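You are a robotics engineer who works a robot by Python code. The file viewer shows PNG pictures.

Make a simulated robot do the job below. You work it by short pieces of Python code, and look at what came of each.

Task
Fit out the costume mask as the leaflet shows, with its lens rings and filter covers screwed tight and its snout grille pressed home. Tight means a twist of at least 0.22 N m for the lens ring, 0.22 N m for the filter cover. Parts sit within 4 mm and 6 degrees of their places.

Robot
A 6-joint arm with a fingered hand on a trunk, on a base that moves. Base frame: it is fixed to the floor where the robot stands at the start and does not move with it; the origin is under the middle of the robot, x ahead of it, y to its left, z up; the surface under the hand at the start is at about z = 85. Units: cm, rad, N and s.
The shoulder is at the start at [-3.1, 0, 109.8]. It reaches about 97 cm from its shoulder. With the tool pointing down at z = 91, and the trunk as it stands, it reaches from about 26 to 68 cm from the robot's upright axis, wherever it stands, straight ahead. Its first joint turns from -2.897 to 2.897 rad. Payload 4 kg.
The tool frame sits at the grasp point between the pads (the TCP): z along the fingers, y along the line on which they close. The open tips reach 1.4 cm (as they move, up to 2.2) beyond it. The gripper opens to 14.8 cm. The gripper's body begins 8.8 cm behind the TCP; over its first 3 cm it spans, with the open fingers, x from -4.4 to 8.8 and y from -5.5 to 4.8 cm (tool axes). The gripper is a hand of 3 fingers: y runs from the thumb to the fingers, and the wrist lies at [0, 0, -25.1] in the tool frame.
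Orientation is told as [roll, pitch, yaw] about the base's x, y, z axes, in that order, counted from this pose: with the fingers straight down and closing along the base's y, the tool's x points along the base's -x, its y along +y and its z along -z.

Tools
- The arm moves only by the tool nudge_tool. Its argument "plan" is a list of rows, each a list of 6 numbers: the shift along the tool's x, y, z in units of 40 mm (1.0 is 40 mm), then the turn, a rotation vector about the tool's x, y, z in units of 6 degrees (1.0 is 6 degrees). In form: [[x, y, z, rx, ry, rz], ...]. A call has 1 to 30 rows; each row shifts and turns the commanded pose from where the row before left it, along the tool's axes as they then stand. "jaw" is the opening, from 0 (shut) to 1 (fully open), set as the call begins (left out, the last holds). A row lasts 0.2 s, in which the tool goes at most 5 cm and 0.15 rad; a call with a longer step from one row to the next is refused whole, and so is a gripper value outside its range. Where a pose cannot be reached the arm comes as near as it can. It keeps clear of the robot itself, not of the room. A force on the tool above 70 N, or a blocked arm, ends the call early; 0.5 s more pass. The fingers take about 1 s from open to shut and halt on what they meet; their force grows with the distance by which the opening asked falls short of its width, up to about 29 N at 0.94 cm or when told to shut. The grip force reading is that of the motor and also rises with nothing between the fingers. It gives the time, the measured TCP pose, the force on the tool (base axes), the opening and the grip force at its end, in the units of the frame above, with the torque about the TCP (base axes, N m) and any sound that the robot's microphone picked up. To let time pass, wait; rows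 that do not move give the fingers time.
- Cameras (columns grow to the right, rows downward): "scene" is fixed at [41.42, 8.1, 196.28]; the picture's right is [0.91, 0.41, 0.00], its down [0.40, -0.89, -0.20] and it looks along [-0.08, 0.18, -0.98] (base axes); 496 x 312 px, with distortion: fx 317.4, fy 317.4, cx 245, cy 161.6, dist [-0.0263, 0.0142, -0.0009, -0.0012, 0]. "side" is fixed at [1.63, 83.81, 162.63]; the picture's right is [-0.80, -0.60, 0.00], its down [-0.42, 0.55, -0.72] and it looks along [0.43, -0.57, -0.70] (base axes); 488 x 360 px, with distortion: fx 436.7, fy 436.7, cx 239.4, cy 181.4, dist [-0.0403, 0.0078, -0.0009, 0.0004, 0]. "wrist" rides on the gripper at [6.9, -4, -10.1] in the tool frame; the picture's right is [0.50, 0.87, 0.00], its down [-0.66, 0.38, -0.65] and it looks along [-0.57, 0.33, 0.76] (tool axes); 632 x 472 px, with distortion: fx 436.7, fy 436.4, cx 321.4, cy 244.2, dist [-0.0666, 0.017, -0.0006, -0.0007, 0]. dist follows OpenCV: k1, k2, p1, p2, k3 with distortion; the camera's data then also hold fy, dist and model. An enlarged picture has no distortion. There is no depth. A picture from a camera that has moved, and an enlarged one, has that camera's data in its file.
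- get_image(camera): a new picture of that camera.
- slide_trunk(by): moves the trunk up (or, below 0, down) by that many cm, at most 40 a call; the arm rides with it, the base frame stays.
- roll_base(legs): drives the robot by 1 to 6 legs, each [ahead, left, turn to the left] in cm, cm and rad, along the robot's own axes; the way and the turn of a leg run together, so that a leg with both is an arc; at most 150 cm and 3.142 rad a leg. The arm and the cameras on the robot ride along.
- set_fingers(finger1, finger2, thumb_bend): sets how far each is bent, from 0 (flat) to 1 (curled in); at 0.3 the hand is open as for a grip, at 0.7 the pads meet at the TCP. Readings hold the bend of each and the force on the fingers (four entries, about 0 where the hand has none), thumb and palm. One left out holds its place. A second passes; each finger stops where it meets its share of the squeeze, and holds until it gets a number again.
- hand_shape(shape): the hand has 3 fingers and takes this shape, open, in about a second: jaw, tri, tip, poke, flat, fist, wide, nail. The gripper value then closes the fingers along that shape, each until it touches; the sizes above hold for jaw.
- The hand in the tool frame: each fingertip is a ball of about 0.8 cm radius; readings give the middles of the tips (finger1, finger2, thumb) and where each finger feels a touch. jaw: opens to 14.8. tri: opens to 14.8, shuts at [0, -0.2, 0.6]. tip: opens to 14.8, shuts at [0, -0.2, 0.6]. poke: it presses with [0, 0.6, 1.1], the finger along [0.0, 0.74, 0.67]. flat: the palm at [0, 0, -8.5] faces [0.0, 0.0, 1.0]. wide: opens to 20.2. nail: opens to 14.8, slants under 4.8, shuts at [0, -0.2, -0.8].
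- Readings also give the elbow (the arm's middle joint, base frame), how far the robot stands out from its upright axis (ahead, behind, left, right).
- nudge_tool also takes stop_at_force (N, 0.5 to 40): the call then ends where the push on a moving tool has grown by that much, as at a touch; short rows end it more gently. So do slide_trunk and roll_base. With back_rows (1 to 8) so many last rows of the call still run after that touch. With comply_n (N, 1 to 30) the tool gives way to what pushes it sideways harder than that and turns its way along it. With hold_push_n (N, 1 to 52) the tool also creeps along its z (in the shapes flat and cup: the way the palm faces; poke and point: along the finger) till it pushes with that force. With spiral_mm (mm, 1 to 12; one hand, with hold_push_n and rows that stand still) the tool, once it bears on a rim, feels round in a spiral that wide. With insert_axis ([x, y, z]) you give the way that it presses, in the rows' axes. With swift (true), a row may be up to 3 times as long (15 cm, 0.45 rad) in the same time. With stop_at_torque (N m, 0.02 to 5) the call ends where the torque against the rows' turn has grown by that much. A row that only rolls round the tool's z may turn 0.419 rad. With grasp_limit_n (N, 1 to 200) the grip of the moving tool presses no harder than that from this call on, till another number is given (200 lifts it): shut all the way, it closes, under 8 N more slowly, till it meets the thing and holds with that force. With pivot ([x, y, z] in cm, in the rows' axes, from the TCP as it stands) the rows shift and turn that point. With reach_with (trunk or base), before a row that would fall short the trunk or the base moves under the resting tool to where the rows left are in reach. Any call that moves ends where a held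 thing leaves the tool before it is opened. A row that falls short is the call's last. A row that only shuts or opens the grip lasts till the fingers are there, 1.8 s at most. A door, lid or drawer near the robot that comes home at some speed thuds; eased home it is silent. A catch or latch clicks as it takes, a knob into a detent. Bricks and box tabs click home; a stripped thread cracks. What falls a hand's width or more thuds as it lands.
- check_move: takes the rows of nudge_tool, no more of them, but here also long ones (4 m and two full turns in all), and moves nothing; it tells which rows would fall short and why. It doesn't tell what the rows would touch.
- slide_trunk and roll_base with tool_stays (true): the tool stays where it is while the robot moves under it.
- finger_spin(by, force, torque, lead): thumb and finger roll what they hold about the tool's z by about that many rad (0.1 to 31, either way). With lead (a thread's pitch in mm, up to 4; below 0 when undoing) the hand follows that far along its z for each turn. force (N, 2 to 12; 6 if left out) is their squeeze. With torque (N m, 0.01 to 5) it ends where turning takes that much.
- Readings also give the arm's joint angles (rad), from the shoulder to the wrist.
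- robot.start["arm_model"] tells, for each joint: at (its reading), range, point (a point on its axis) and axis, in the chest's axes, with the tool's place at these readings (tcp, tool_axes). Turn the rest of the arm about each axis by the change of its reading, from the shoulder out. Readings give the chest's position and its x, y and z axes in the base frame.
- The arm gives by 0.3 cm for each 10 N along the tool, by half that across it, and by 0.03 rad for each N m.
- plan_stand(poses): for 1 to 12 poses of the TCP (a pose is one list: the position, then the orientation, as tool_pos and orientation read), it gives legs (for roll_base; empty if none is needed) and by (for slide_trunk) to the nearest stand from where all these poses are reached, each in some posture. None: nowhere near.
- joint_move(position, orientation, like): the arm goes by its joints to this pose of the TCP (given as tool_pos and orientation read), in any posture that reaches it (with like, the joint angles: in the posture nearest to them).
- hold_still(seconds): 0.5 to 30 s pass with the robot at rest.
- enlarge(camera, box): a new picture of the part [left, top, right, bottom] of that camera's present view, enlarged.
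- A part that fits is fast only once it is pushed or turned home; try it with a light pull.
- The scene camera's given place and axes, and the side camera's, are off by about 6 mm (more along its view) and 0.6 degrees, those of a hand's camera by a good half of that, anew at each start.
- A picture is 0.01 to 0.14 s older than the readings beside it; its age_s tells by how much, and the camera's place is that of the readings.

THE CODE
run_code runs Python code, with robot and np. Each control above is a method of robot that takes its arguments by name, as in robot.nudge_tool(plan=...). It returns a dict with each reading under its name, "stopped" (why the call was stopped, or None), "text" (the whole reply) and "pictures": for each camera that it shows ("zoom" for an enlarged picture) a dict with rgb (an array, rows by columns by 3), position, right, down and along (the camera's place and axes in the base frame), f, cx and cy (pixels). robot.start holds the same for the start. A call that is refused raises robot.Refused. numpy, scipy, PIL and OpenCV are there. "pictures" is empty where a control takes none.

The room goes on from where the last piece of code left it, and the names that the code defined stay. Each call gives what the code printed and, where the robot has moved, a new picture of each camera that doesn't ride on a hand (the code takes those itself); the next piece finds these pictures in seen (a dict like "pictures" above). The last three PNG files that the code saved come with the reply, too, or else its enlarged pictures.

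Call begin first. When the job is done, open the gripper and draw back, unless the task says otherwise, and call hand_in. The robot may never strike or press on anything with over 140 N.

Request:
begin()

```text
The code runs in /workdir/runs/start0.
time_s: 0.0
tool_pos: [43.47, -3.21, 113.71]
orientation: [-0.001, 0.001, 0.0]
force: [0.1, -0.3, 0.0]
moment: [-0.01, 0.01, -0.01]
width: 14.77
grip_force: 0.0
shape: jaw
bend: [0.3, 0.3, 0.3]
finger forces: [0.0, 0.0, 0.0, 0.1, 0.1, 0.0]
fingertips: [[7.13, 4.12, 0.62], [-7.12, 4.13, 0.65], [0.04, -8.17, 0.59]]
joint angles: [0.08, 0.082, 0.0, 1.634, 0.012, 1.272, -1.653]
elbow: [9.34, -0.56, 145.19]
trunk travel left (down, up): [-25.0, 6.7]
robot x, y, heading: [0.18, 0.02, -0.002]
stands out: [51.7, 29.3, 33.4, 26.0]
chest position: [-5.99, -0.08, 110.29]
chest axes: [[0.988, 0.0, -0.1541], [0.0, 1.0, 0.0], [0.1541, 0.0, 0.988]]
at 0 s; pictures: scene, side
```

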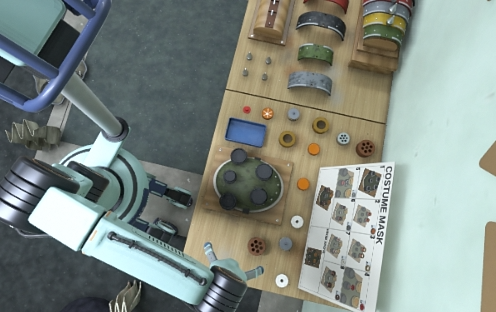

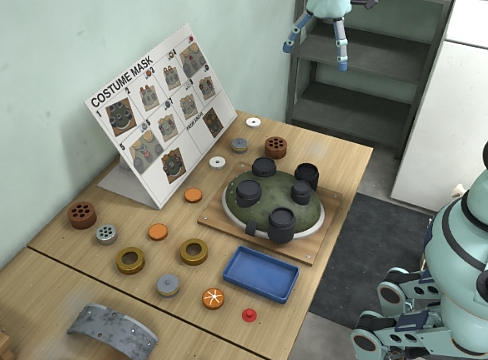

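```python
from PIL import Image
import cv2
print(robot.start.keys())
print(robot.start['arm_model'])
def save(p,name):
    Image.fromarray(np.asarray(p['rgb']).astype(np.uint8)).save(name)
r=robot.enlarge(camera='side',box=[80,15,245,215]); save(r['pictures']['zoom'],'a.png'); print(r['pictures']['zoom']['rgb'].shape, {k:v for k,v in r['pictures']['zoom'].items() if k!='rgb'})
r=robot.enlarge(camera='scene',box=[290,155,405,312]); save(r['pictures']['zoom'],'b.png')
r=robot.enlarge(camera='scene',box=[190,90,390,300]); save(r['pictures']['zoom'],'c.png')
```

```text
dict_keys(['stopped', 'text', 'time_s', 'tool_pos', 'orientation', 'force', 'moment', 'width', 'grip_force', 'shape', 'bend', 'finger forces', 'fingertips', 'joint angles', 'elbow', 'trunk travel left (down, up)', 'robot x, y, heading', 'stands out', 'chest position', 'chest axes', 'pictures', 'arm_model'])
{'at': [0.07994, 0.08203, 0.0, 1.63293, 0.01292, 1.272, -1.65352], 'range': [[-2.86234, 2.86234], [-1.46608, 2.05949], [0.0, 0.0], [0.03491, 2.56563], [-2.86234, 2.86234], [-2.00713, 2.00713], [-3.00197, 3.00197]], 'point': [[3.0, 0.0, -16.75], [3.0, 0.0, 0.0], [3.92, -0.07, 11.19], [9.84, -0.55, 37.0], [21.29, -1.46, 39.18], [44.48, -3.32, 35.8], [45.56, -3.32, 28.88]], 'axis': [[0.0, 0.0, -1.0], [0.0798, 0.9968, 0.0], [0.0, 0.0, 0.0], [0.0798, 0.9968, 0.0], [0.9865, -0.0789, -0.1437], [0.0816, 0.9966, 0.0128], [0.1545, 0.0, -0.988]], 'slides': [False, False, False, False, False, False, False], 'tcp': [48.35, -3.32, 11.03], 'tool_axes': [[-0.988, 0.0, -0.1545], [0.0, 1.0, 0.0], [0.1545, 0.0, -0.988]]}
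(360, 488, 3) {'position': array([  1.63,  83.81, 162.63]), 'right': array([-0.7963, -0.605 ,  0.    ]), 'down': array([-0.4215,  0.5548, -0.7173]), 'along': array([ 0.434 , -0.5712, -0.6967]), 'f': 777.5, 'cx': 382.4, 'cy': 299.1, 'age_s': 0.085}
at 0 s; pictures: a.png, b.png, c.png
```

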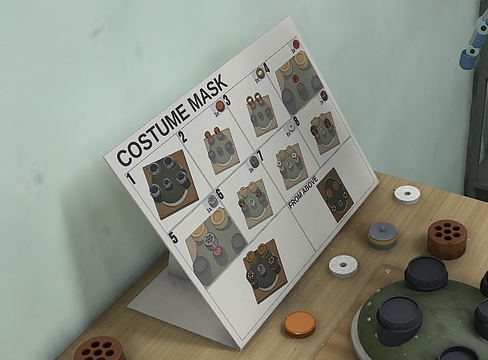

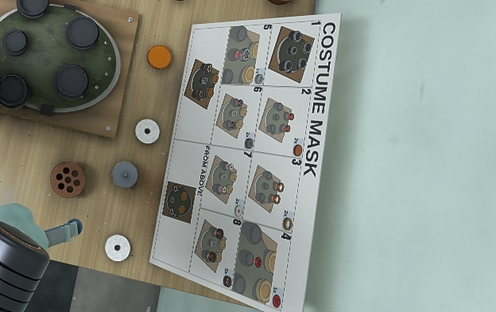

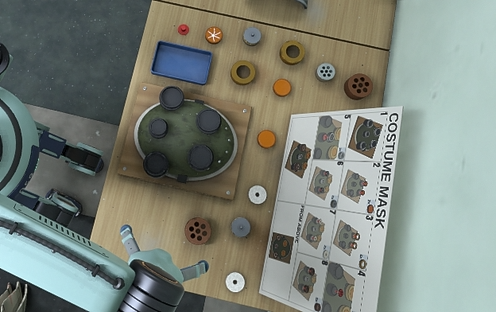

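```python
def zoom(cam,box,name=None,up=2,rot=None):
    r=robot.enlarge(camera=cam,box=box); p=r['pictures']['zoom']
    if name:
        im=np.asarray(p['rgb']).astype(np.uint8)
        im=cv2.resize(im,None,fx=up,fy=up,interpolation=cv2.INTER_CUBIC)
        if rot is not None: im=np.ascontiguousarray(np.rot90(im,rot))
        Image.fromarray(im).save(name)
    return p
zoom('scene',[315,160,400,240],'a.png',rot=1)
zoom('scene',[300,232,385,312],'b.png',rot=1)
r=robot.get_image(camera='wrist'); save(r['pictures']['wrist'],'c.png'); print({k:v for k,v in r['pictures']['wrist'].items() if k!='rgb'})
```

```text
{'position': array([ 36.43,  -7.26, 123.6 ]), 'right': array([-0.4995,  0.8663,  0.    ]), 'down': array([0.6549, 0.3776, 0.6546]), 'along': array([ 0.5671,  0.327 , -0.7559]), 'f': 436.7, 'cx': 321.4, 'cy': 244.2, 'fy': 436.4, 'dist': array([-0.0666,  0.017 , -0.0006, -0.0007,  0.    ]), 'model': 'radial', 'age_s': 0.08}
at 0 s; pictures: a.png, b.png, c.png
```

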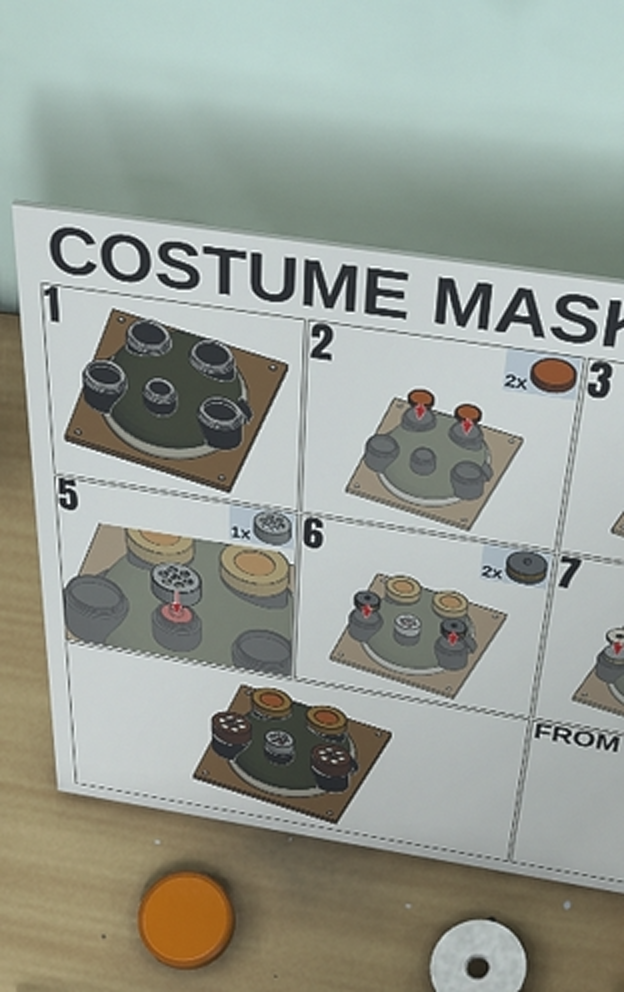

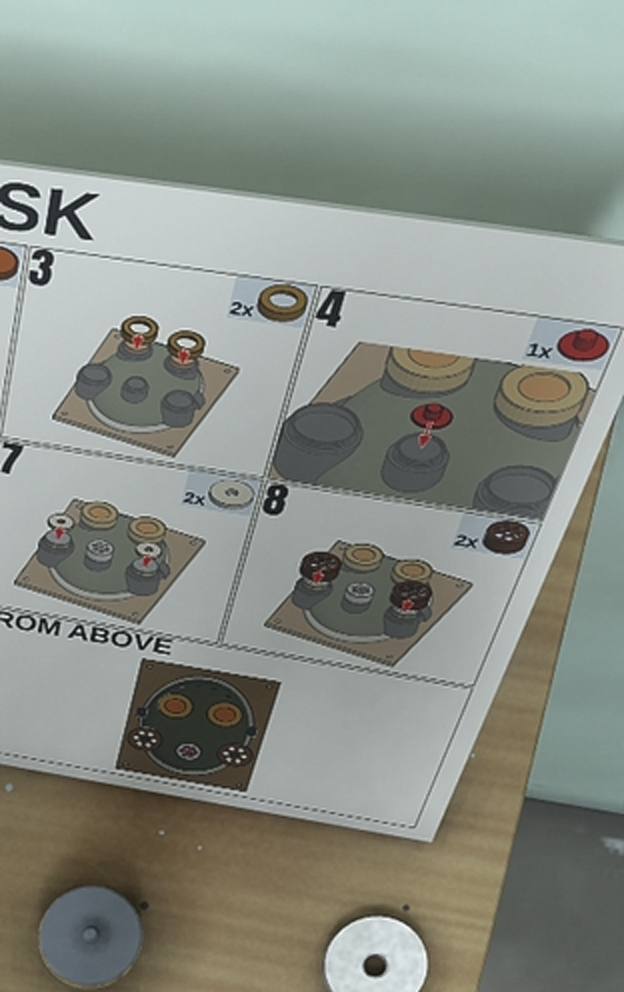

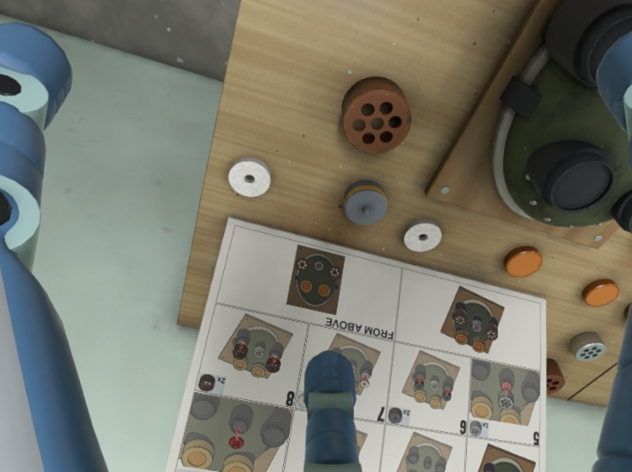

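```python
zoom('scene',[230,95,385,165],'a.png')
zoom('side',[60,175,270,330],'b.png')
zoom('side',[180,110,350,260],'c.png')
```

```text
at 0 s; pictures: a.png, b.png, c.png
```

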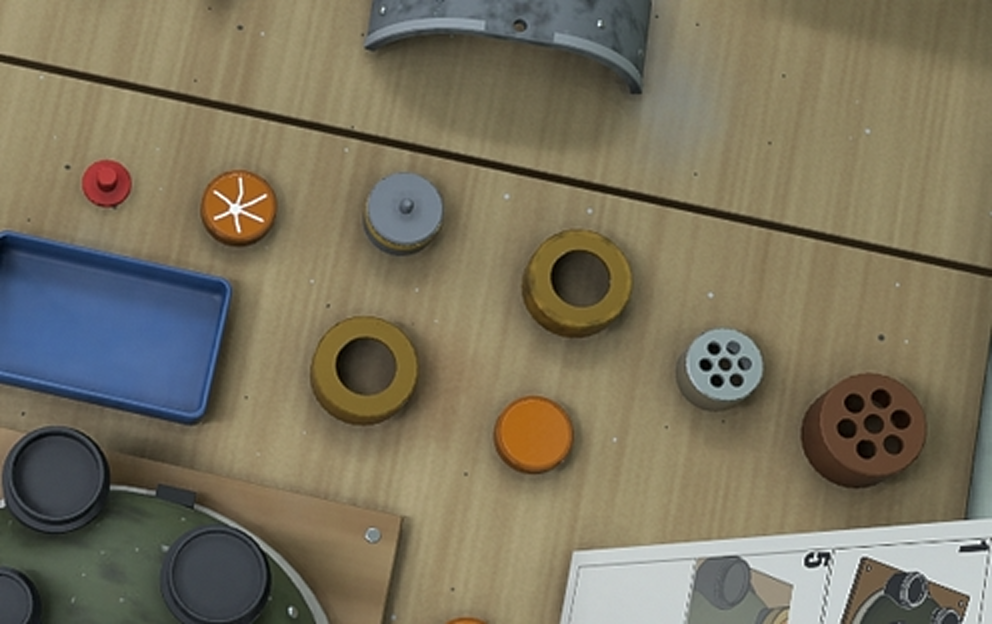

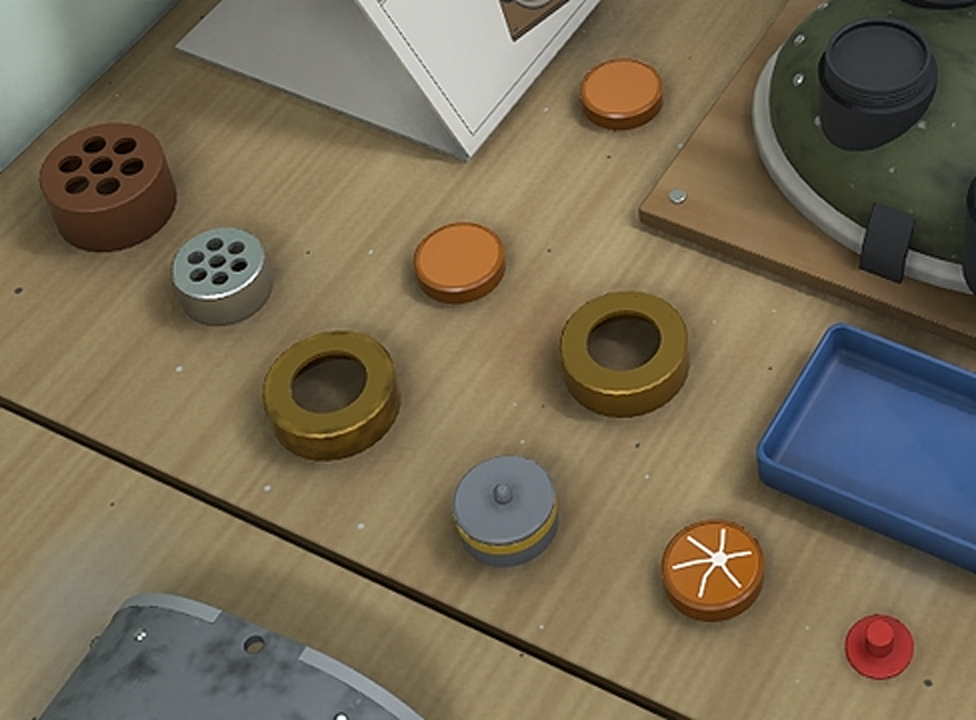

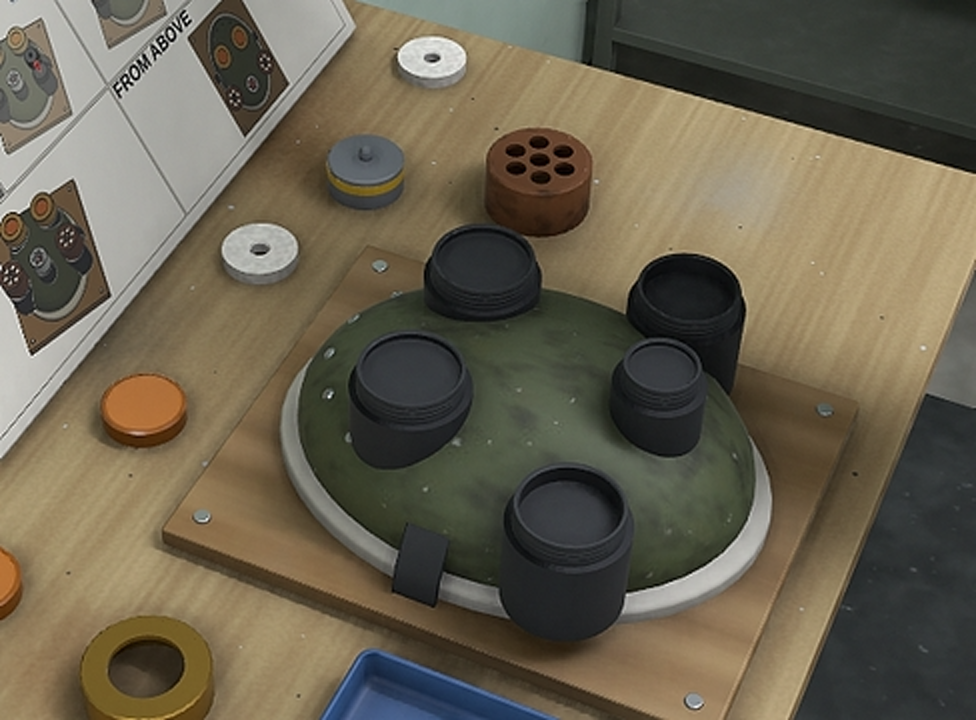

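```python
import time
from scipy.spatial.transform import Rotation as Rot
np.set_printoptions(precision=3,suppress=True,linewidth=160)
def ray(p,u,v):
    f=p['f']; fy=p.get('fy',f)
    if p.get('dist') is not None:
        K=np.array([[f,0,p['cx']],[0,fy,p['cy']],[0,0,1.]])
        x,y=cv2.undistortPoints(np.array([[[u,v]]],float),K,np.array(p['dist'],float))[0,0]
    else:
        x=(u-p['cx'])/f; y=(v-p['cy'])/fy
    d=np.array(p['right'])*x+np.array(p['down'])*y+np.array(p['along'])
    return np.array(p['position'],float), d/np.linalg.norm(d)
def onz(p,u,v,z):
    o,d=ray(p,u,v); return o+d*(z-o[2])/d[2]
def proj(p,P):
    P=np.atleast_2d(P)-np.array(p['position'])
    x=P@np.array(p['right']); y=P@np.array(p['down']); z=P@np.array(p['along'])
    x=x/z;y=y/z
    if p.get('dist') is not None:
        k1,k2,p1,p2,k3=p['dist']; r2=x*x+y*y; g=1+k1*r2+k2*r2*r2+k3*r2**3
        x,y=x*g+2*p1*x*y+p2*(r2+2*x*x), y*g+p1*(r2+2*y*y)+2*p2*x*y
    return np.stack([p['f']*x+p['cx'],p.get('fy',p['f'])*y+p['cy']],-1)
def tri(rays):
    A=np.zeros((3,3));b=np.zeros(3)
    for o,d in rays:
        M=np.eye(3)-np.outer(d,d);A+=M;b+=M@o
    P=np.linalg.solve(A,b)
    return P,[float(np.linalg.norm(np.cross(P-o,d))) for o,d in rays]
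sA=zoom('scene',[230,95,385,165]); dB=zoom('side',[60,175,270,330]); dC=zoom('side',[180,110,350,260])
sC=zoom('scene',[200,140,320,295],'a.png',up=3)
sD=zoom('scene',[205,140,295,220],'b.png',up=2)
def h(p,u,v,up=2): return ray(p,(u+.5)/up-.5,(v+.5)/up-.5)
for n,a,b in [('valve',(106,178),(879,634)),('cracked',(237,207),(719,559)),('cartL',(405,204),(503,490)),('ring1',(365,366),(624,341)),('ring2',(580,277),(329,383)),('lens1',(534,433),(459,256)),('grille',(725,364),(218,260)),('coverL',(873,423),(101,164))]:
    print(n,tri([h(sA,*a),h(dB,*b)]))
```

```text
valve (array([25.504, 47.556, 84.338]), [1.020873481673727, 1.0208734816737322])
cracked (array([33.18 , 49.019, 84.553]), [1.0045064506911379, 1.0045064506911323])
cartL (array([42.155, 52.759, 86.12 ]), [1.1930628763504747, 1.193062876350469])
ring1 (array([43.755, 43.064, 85.436]), [1.1362625443014653, 1.1362625443014807])
ring2 (array([53.016, 53.179, 85.387]), [1.2393111695605528, 1.2393111695605592])
lens1 (array([54.108, 43.701, 84.69 ]), [1.2309765412906277, 1.2309765412906322])
grille (array([62.395, 51.628, 85.89 ]), [1.3046339408821876, 1.3046339408821743])
coverL (array([71.002, 51.502, 86.937]), [1.3768878925363026, 1.3768878925363095])
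at 0 s; pictures: a.png, b.png
```

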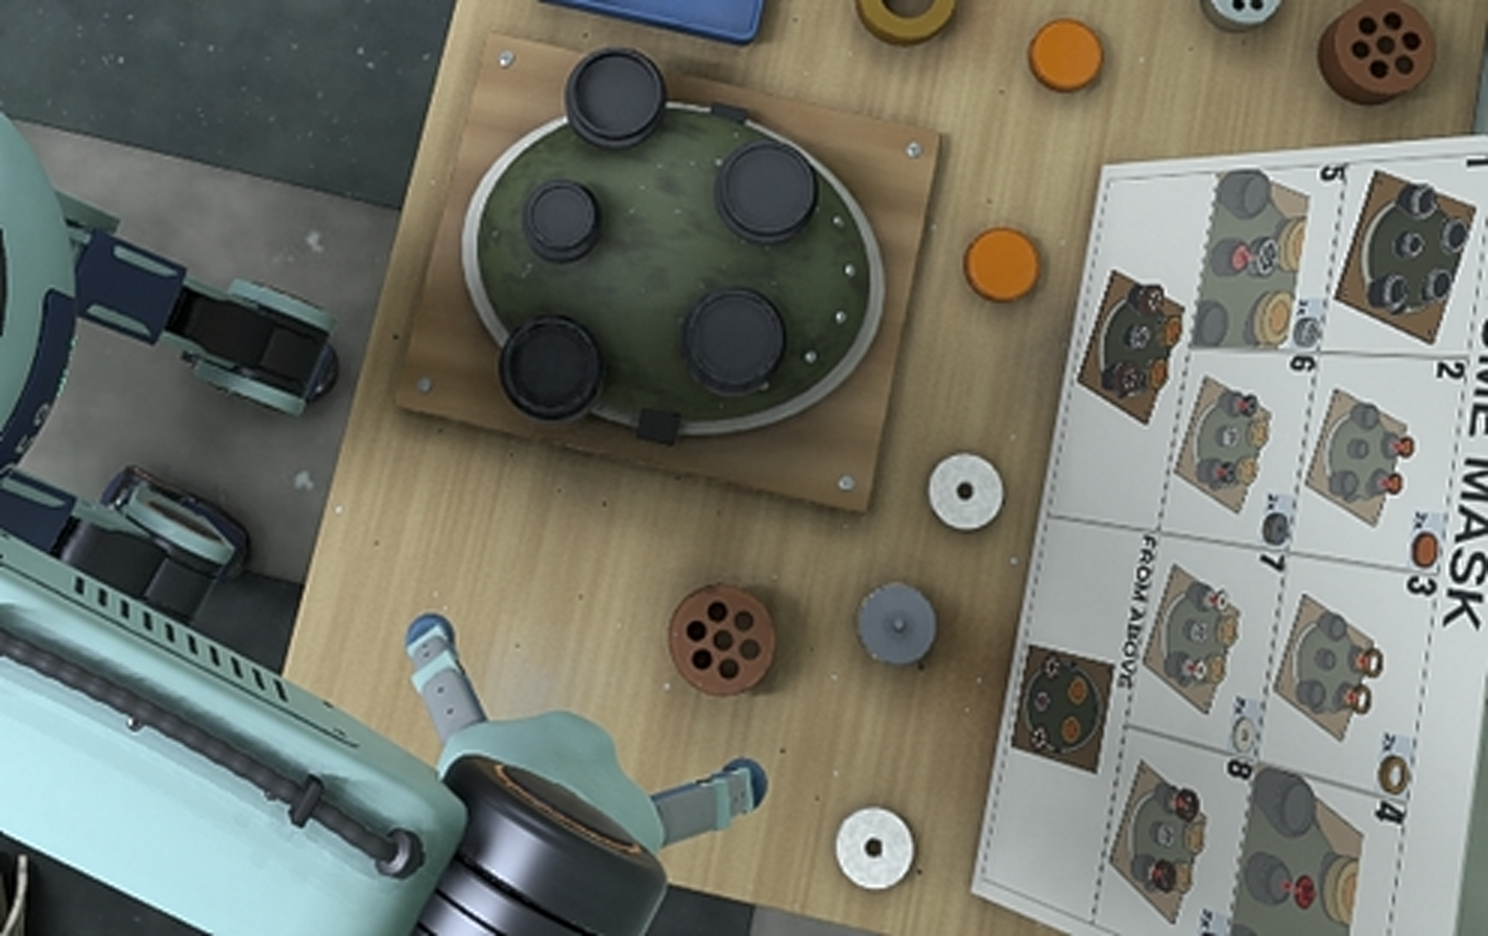

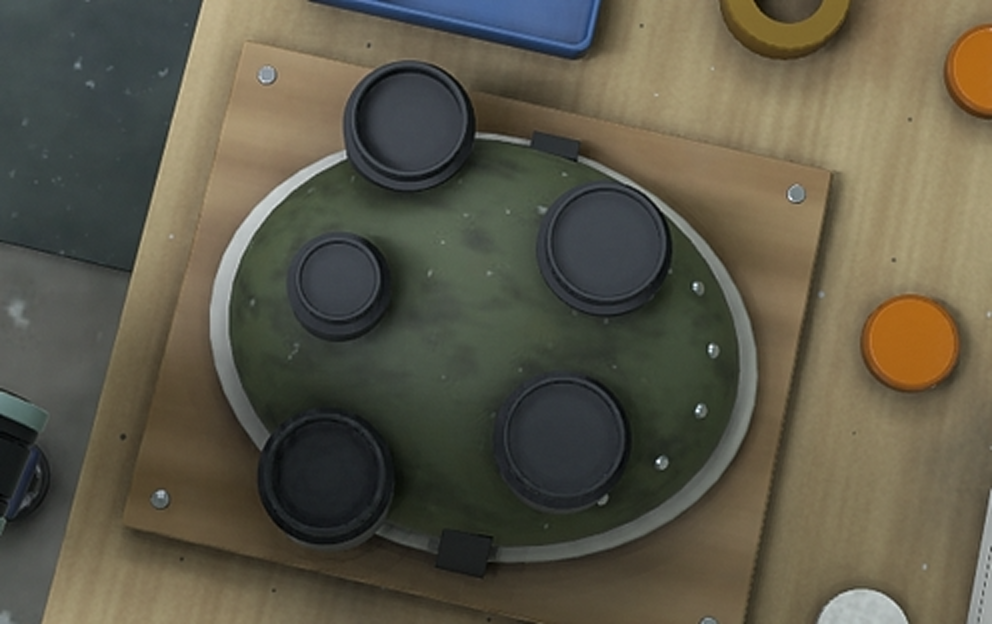

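```python
zoom('scene',[0,0,260,312],'a.png',up=3)
zoom('side',[280,100,488,360],'b.png',up=2)
for P in [(25,47,86),(71,51,87),(54,43,86),(62,51,87),(55,-6,86),(45,20,95),(33,15,95)]:
    print(P, robot.plan_stand(poses=[list(P)+[0,0,0]]))
print(robot.plan_stand(poses=[list(P)+[0,0,0] for P in [(25,47,86),(71,51,87),(54,43,86),(62,51,87),(55,-6,86),(45,20,95),(33,15,95)]]))
```

```text
(25, 47, 86) {'stopped': None, 'text': 'legs: []\nby: 0.0', 'legs': [], 'by': 0.0, 'pictures': {}}
(71, 51, 87) {'stopped': None, 'text': 'legs: [[30.0, 22.5, 0.0], [0.0, 0.0, 0.524]]\nby: -20.0', 'legs': [[30.0, 22.5, 0.0], [0.0, 0.0, 0.524]], 'by': -20.0, 'pictures': {}}
(54, 43, 86) {'stopped': None, 'text': 'legs: [[7.5, 15.0, 0.0]]\nby: 0.0', 'legs': [[7.5, 15.0, 0.0]], 'by': 0.0, 'pictures': {}}
(62, 51, 87) {'stopped': None, 'text': 'legs: [[22.5, 15.0, 0.0]]\nby: -10.0', 'legs': [[22.5, 15.0, 0.0]], 'by': -10.0, 'pictures': {}}
(55, -6, 86) {'stopped': None, 'text': 'legs: []\nby: 0.0', 'legs': [], 'by': 0.0, 'pictures': {}}
(45, 20, 95) {'stopped': None, 'text': 'legs: []\nby: 0.0', 'legs': [], 'by': 0.0, 'pictures': {}}
(33, 15, 95) {'stopped': None, 'text': 'legs: []\nby: 0.0', 'legs': [], 'by': 0.0, 'pictures': {}}
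{'stopped': None, 'text': 'legs: [[15.0, 22.5, 0.0], [0.0, 0.0, 1.571]]\nby: -20.0', 'legs': [[15.0, 22.5, 0.0], [0.0, 0.0, 1.571]], 'by': -20.0, 'pictures': {}}
at 0 s; pictures: scene, side, a.png, b.png
```

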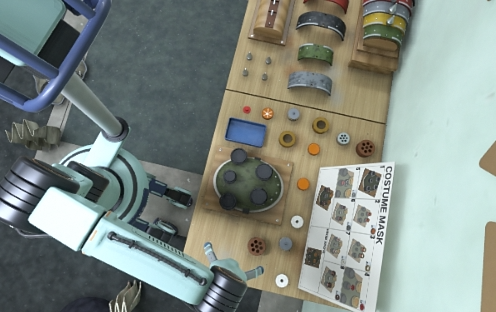

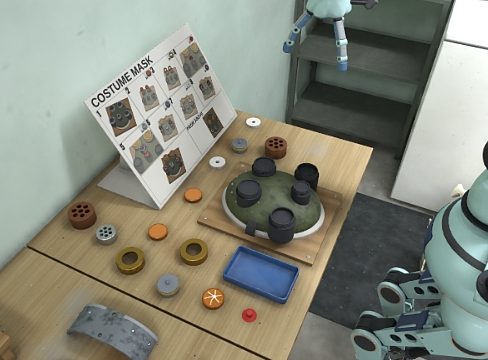

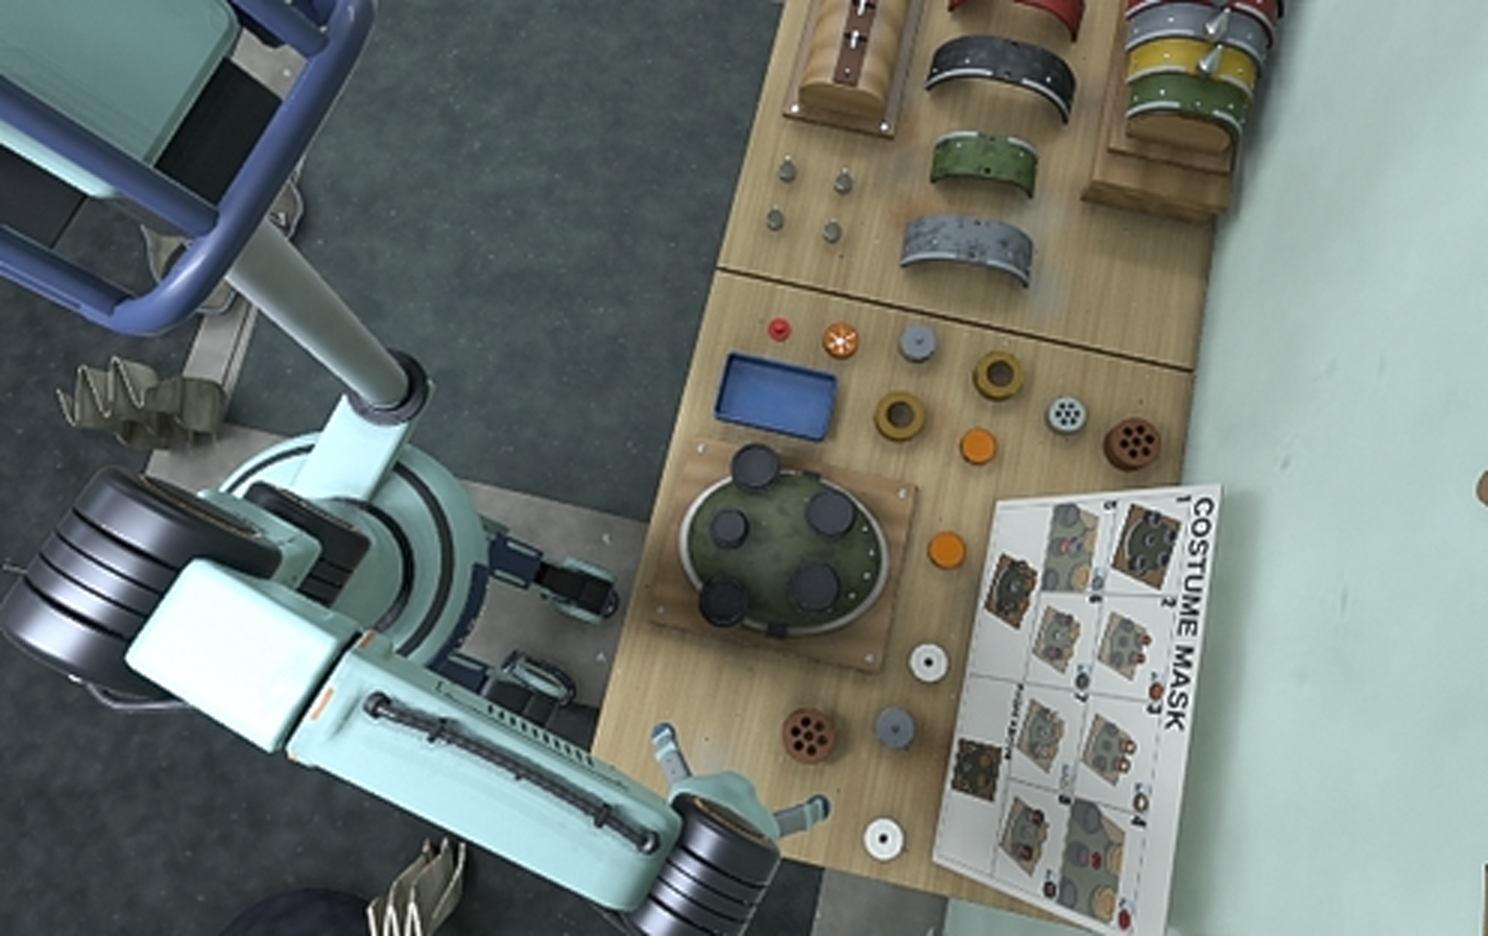

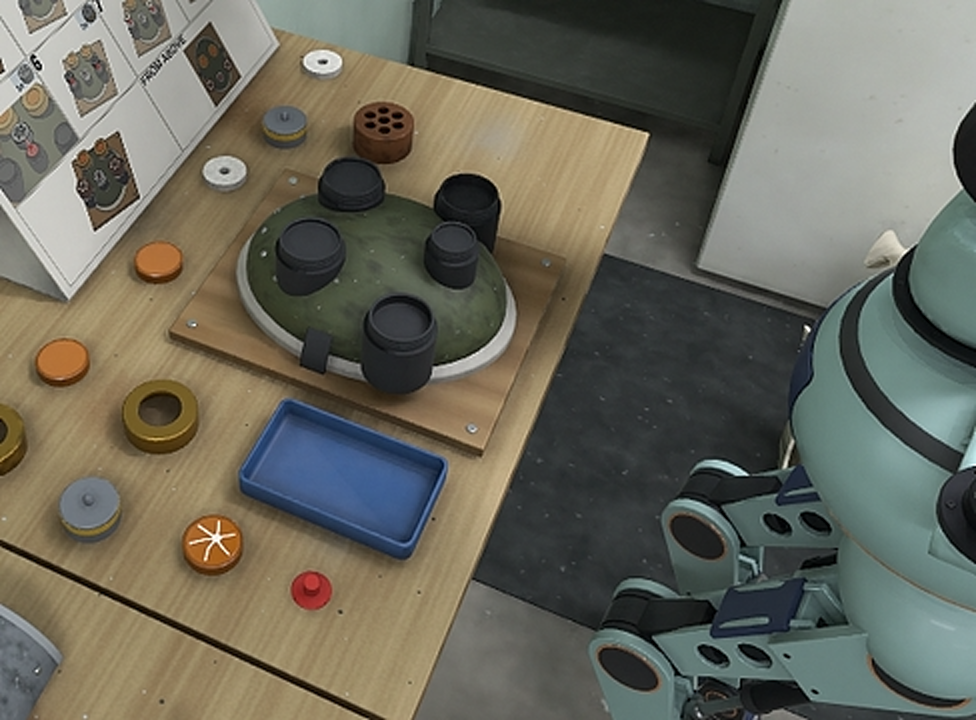

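```python
S0=robot.start['pictures']['scene']; D0=robot.start['pictures']['side']
for n,uv in [('edge1',(248,0)),('edge2',(197,253)),('edge3',(216,165)),('back',(385,150)),('leafL',(319.5,167)),('leafR',(299,287))]:
    print(n,onz(S0,*uv,85))
print('leaf top L',tri([ray(S0,395,162),ray(D0,83,97)]))
print('leaf top R',tri([ray(S0,376,318),ray(D0,187,23)]))
for n,a,b in [('eyeL',(609,243),(411,368)),('eyeR',(563,433),(482,257)),('snout',(339,277),(661,364)),('cheekL',(410,118),(569,503)),('cheekR',(326,475),(687,286))]:
    print(n,tri([h(sD,*a),h(dC,*b)]))
for n,a,b in [('lens2',(1002,264),(144,404)),('pad1',(965,490),(260,249)),('pad2',(874,847),(432,58)),('cartR',(898,625),(365,152)),('coverR',(723,639),(539,159))]:
    print(n,tri([h(sC,*a,up=3),h(dC,*b)]))
R0=np.diag([-1.,1,-1])
def Rof(rpy): return Rot.from_euler('xyz',rpy).as_matrix()@R0
def rpyof(R): return Rot.from_matrix(R@R0).as_euler('xyz')
st=dict(robot.start)
def upd(r):
    global st
    st={k:v for k,v in r.items() if k!='pictures'}; return r
def pose(): return np.array(st['tool_pos'],float),Rof(st['orientation'])
def rows_to(P,R,step=4.0,rstep=0.13,start=None):
    p0,r0=pose() if start is None else start
    P=np.array(P,float)
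    rv=Rot.from_matrix(r0.T@R).as_rotvec()
    n=max(1,int(np.ceil(np.linalg.norm(P-p0)/step)),int(np.ceil(np.linalg.norm(rv)/rstep)))
    rows=[];Rc=r0
    for i in range(n):
        rows.append(list(Rc.T@(P-p0)/n/4.0)+list(rv/n/np.radians(6)))
        Rc=Rc@Rot.from_rotvec(rv/n).as_matrix()
    return [[float(x) for x in r] for r in rows]
def brief(r=None):
    r=st if r is None else r
    print('t',r['time_s'],'pos',r['tool_pos'],'ori',r['orientation'],'F',r['force'],'M',r['moment'],'w',r['width'],'grip',r['grip_force'],'stop',r['stopped'])
def go(P,rpy=None,step=4.0,rstep=0.13,quiet=False,**kw):
    R=pose()[1] if rpy is None else (Rof(rpy) if np.ndim(rpy)==1 else rpy)
    rows=rows_to(P,R,step,rstep)
    while rows:
        r=upd(robot.nudge_tool(plan=rows[:30],**kw)); rows=rows[30:]
        if r['stopped']: break
    if not quiet or r['stopped']: brief()
    return r
def chk(P,rpy):
    R=Rof(rpy) if np.ndim(rpy)==1 else rpy
    return robot.check_move(plan=rows_to(P,R,step=10,rstep=0.3))['text']
print(chk((40,15,108),(0,0,0)))
print(chk((71,51,90),(0,0,0)))
print(chk((54,43,86),(0,0,0)))
```

```text
edge1 [ 6.457 89.052 85.   ]
edge2 [30.428 -7.101 85.   ]
edge3 [23.388 23.026 85.   ]
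back [76.861 53.053 85.   ]
leafL [57.4   37.484 85.   ]
leafR [66.195 -3.115 85.   ]
leaf top L (array([ 73.207,  41.332, 111.633]), [1.4382528905814216, 1.4382528905814431])
leaf top R (array([ 81.628,   0.893, 111.132]), [0.7180231260930409, 0.7180231260930383])
eyeL (array([40.982, 26.975, 93.707]), [0.9304437113299229, 0.9304437113299127])
eyeR (array([42.508, 18.858, 94.065]), [1.020136527723375, 1.020136527723374])
snout (array([31.324, 20.774, 94.94 ]), [0.877050561802331, 0.8770505618023234])
cheekL (array([30.995, 28.631, 92.572]), [0.9200732018364953, 0.9200732018364968])
cheekR (array([34.123, 13.244, 92.754]), [0.9181035050715971, 0.9181035050715958])
lens2 (array([55.321, 30.187, 84.863]), [1.186268294203519, 1.1862682942035492])
pad1 (array([58.302, 17.125, 84.787]), [1.1476556768680084, 1.1476556768679913])
pad2 (array([61.057, -3.048, 84.95 ]), [1.1089750901158422, 1.1089750901158424])
cartR (array([57.432,  8.557, 86.692]), [1.1360832285115199, 1.136083228511514])
coverR (array([48.71 ,  3.821, 87.475]), [1.0509214951725938, 1.0509214951725976])
every row is in reach
fingertips at the last pose, as now bent (base frame): [[32.9, 19.0, 107.4], [47.1, 19.0, 107.4], [40.0, 6.7, 107.4]]
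would fall short: row 5, 6, 7 (row 5: the arm is stretched; short by 5.1 cm and 0.0 rad; no clear posture reaches the last pose from here; it does with the base 21.2 cm ahead and 21.2 to the left; with reach_with the robot looks for a place from which the rows are in reach)
fingertips at the last pose, as now bent (base frame): [[63.9, 55.0, 89.5], [78.1, 55.0, 89.5], [71.0, 42.7, 89.5]]
every row is in reach
fingertips at the last pose, as now bent (base frame): [[46.9, 47.0, 85.5], [61.1, 47.0, 85.5], [54.0, 34.7, 85.5]]
at 0 s; pictures: scene, side
```

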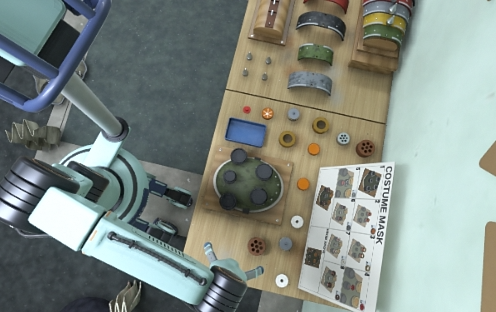

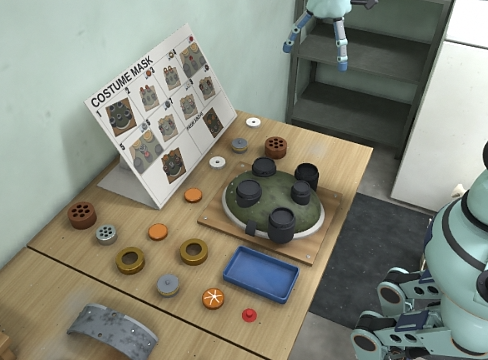

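```python
shots={}
def snap(key,name=None,up=1):
    r=robot.get_image(camera='wrist'); p=r['pictures']['wrist']
    p=dict(p); p['tcp'],p['R']=pose(); shots[key]=p
    if name:
        im=np.asarray(p['rgb']).astype(np.uint8)
        if up!=1: im=cv2.resize(im,None,fx=up,fy=up,interpolation=cv2.INTER_CUBIC)
        Image.fromarray(im).save(name)
    return p
r=go((33,18,112),(0,0,0)); print(r['text'])
snap('m0','a.png',2)
r=go((34,24,112),(0,0,-1.2)); print(st['joint angles'])
snap('m1','b.png',2)
```

```text
t 1.7 pos [32.94, 17.79, 111.98] ori [-0.004, -0.003, -0.001] F [-0.5, 0.3, -0.3] M [0.01, 0.04, 0.0] w 14.77 grip 0.0 stop None
time_s: 1.7
tool_pos: [32.94, 17.79, 111.98]
orientation: [-0.004, -0.003, -0.001]
force: [-0.5, 0.3, -0.3]
moment: [0.01, 0.04, 0.0]
width: 14.77
grip_force: 0.0
shape: jaw
bend: [0.3, 0.3, 0.3]
finger forces: [0.0, 0.0, 0.1, 0.0, 0.1, 0.1]
fingertips: [[7.13, 4.12, 0.62], [-7.12, 4.13, 0.65], [0.04, -8.17, 0.59]]
joint angles: [-0.52, -0.056, 0.0, 1.883, -0.087, 1.182, -1.023]
elbow: [4.39, 0.97, 146.46]
joints allow a turn about the tool's z of: [4.014, -1.92]
trunk travel left (down, up): [-25.0, 6.7]
robot x, y, heading: [0.18, 0.02, -0.002]
stands out: [41.2, 29.3, 33.4, 26.0]
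chest position: [-5.99, -0.08, 110.29]
chest axes: [[0.988, 0.0, -0.1542], [0.0, 1.0, 0.0], [0.1542, 0.0, 0.988]]
t 4.2 pos [34.17, 24.21, 112.05] ori [-0.002, 0.002, -1.201] F [0.3, 0.0, -0.8] M [0.02, 0.0, -0.02] w 14.77 grip 0.0 stop None
[-0.637, 0.061, 0.0, 1.747, -0.094, 1.211, 0.295]
at 4 s; pictures: scene, side, a.png, b.png
```

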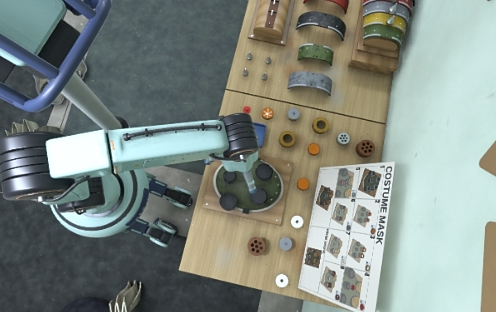

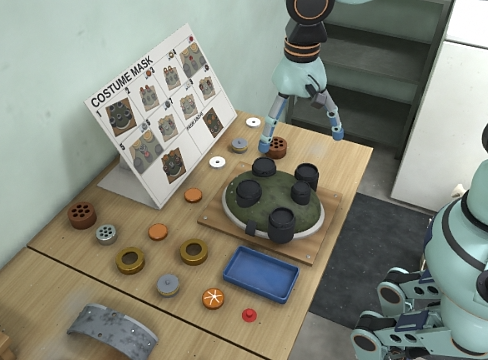

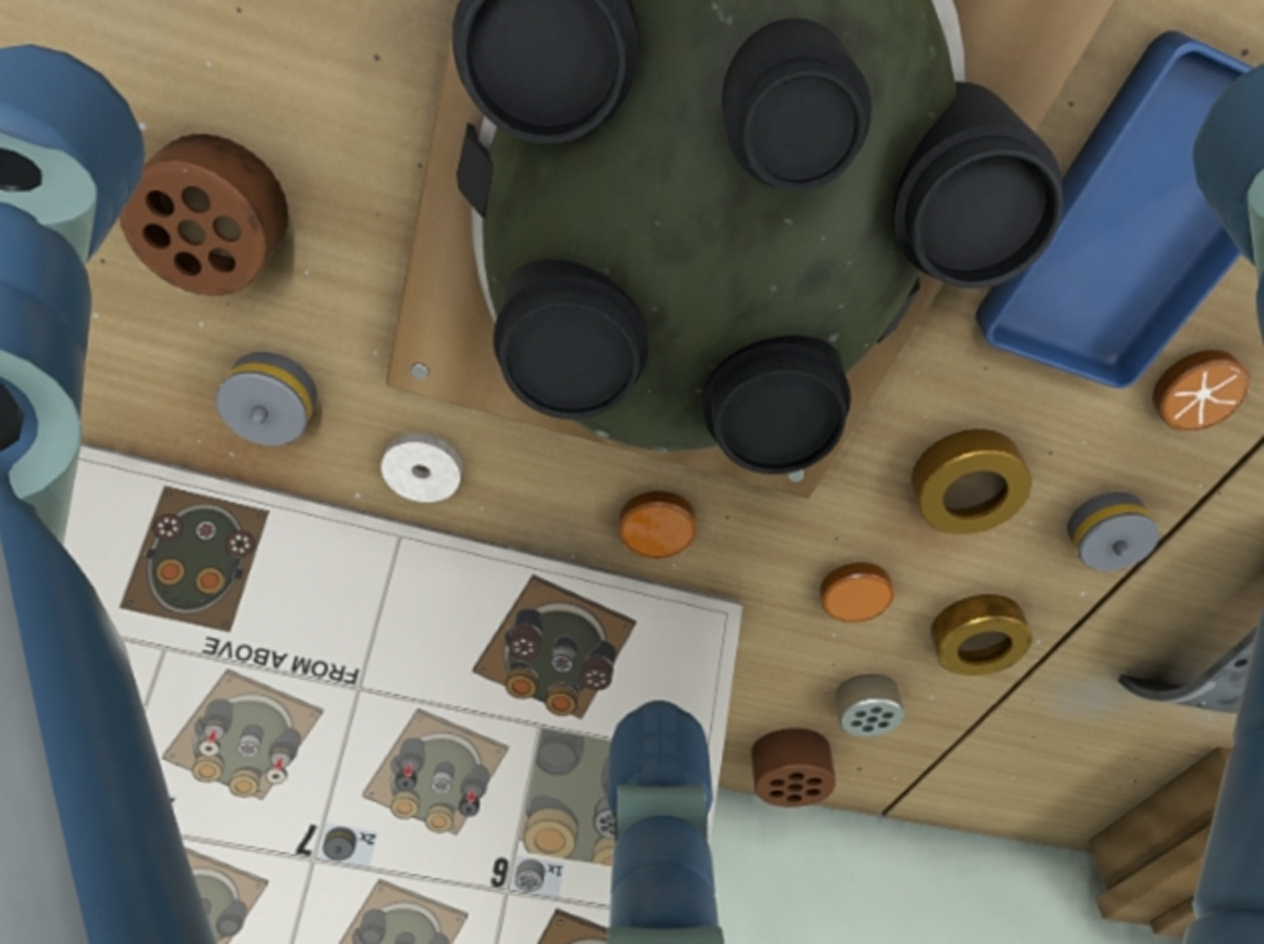

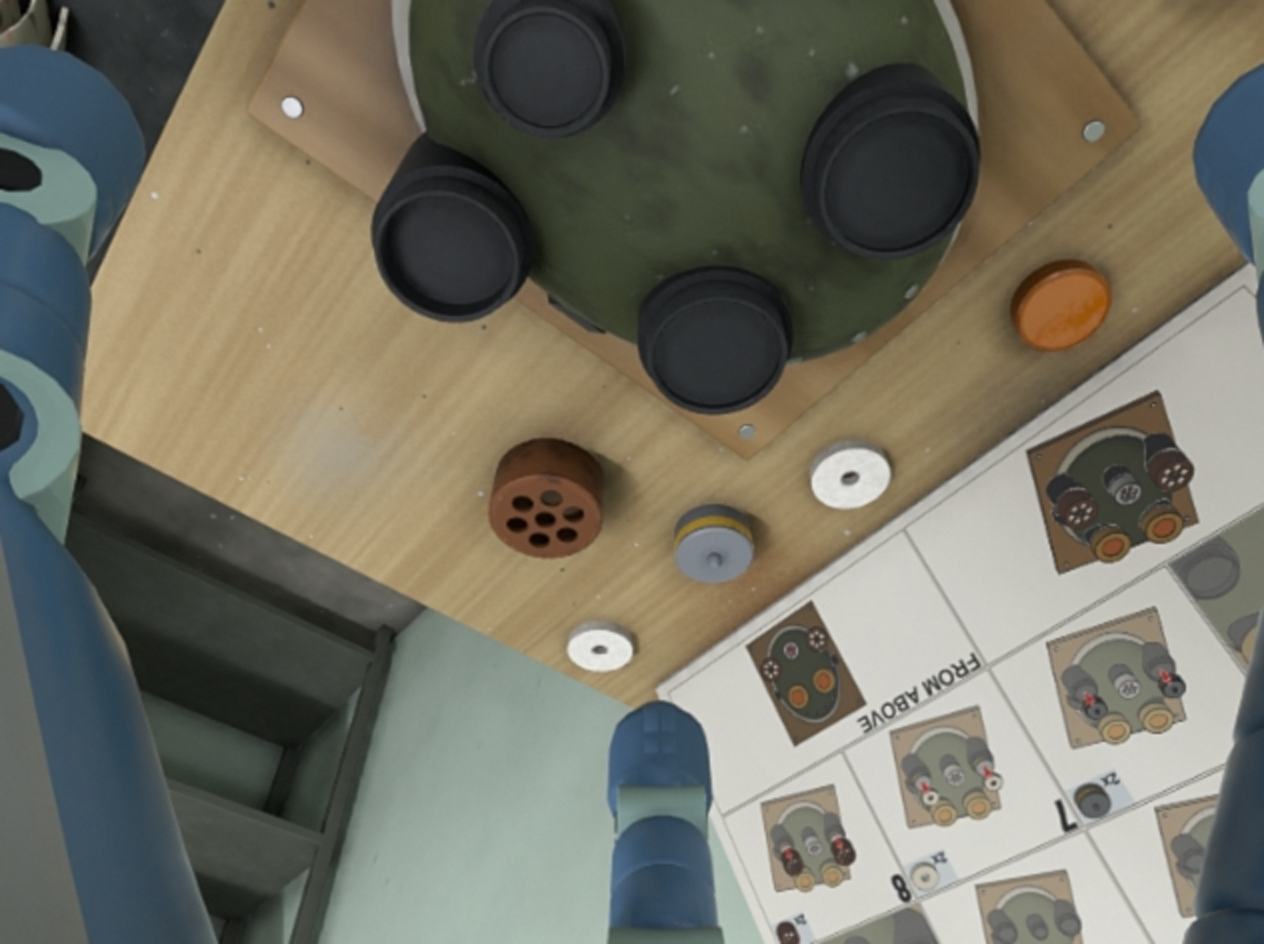

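```python
t=time.time()
zoom('wrist',[500,185,612,295],'a.png',rot=2)
zoom('wrist',[360,290,630,470],'b.png',rot=2)
zoom('scene',[322,255,382,312],'c.png',rot=1)
print(time.time()-t)
```

```text
4.780289173126221
at 4 s; pictures: a.png, b.png, c.png
```

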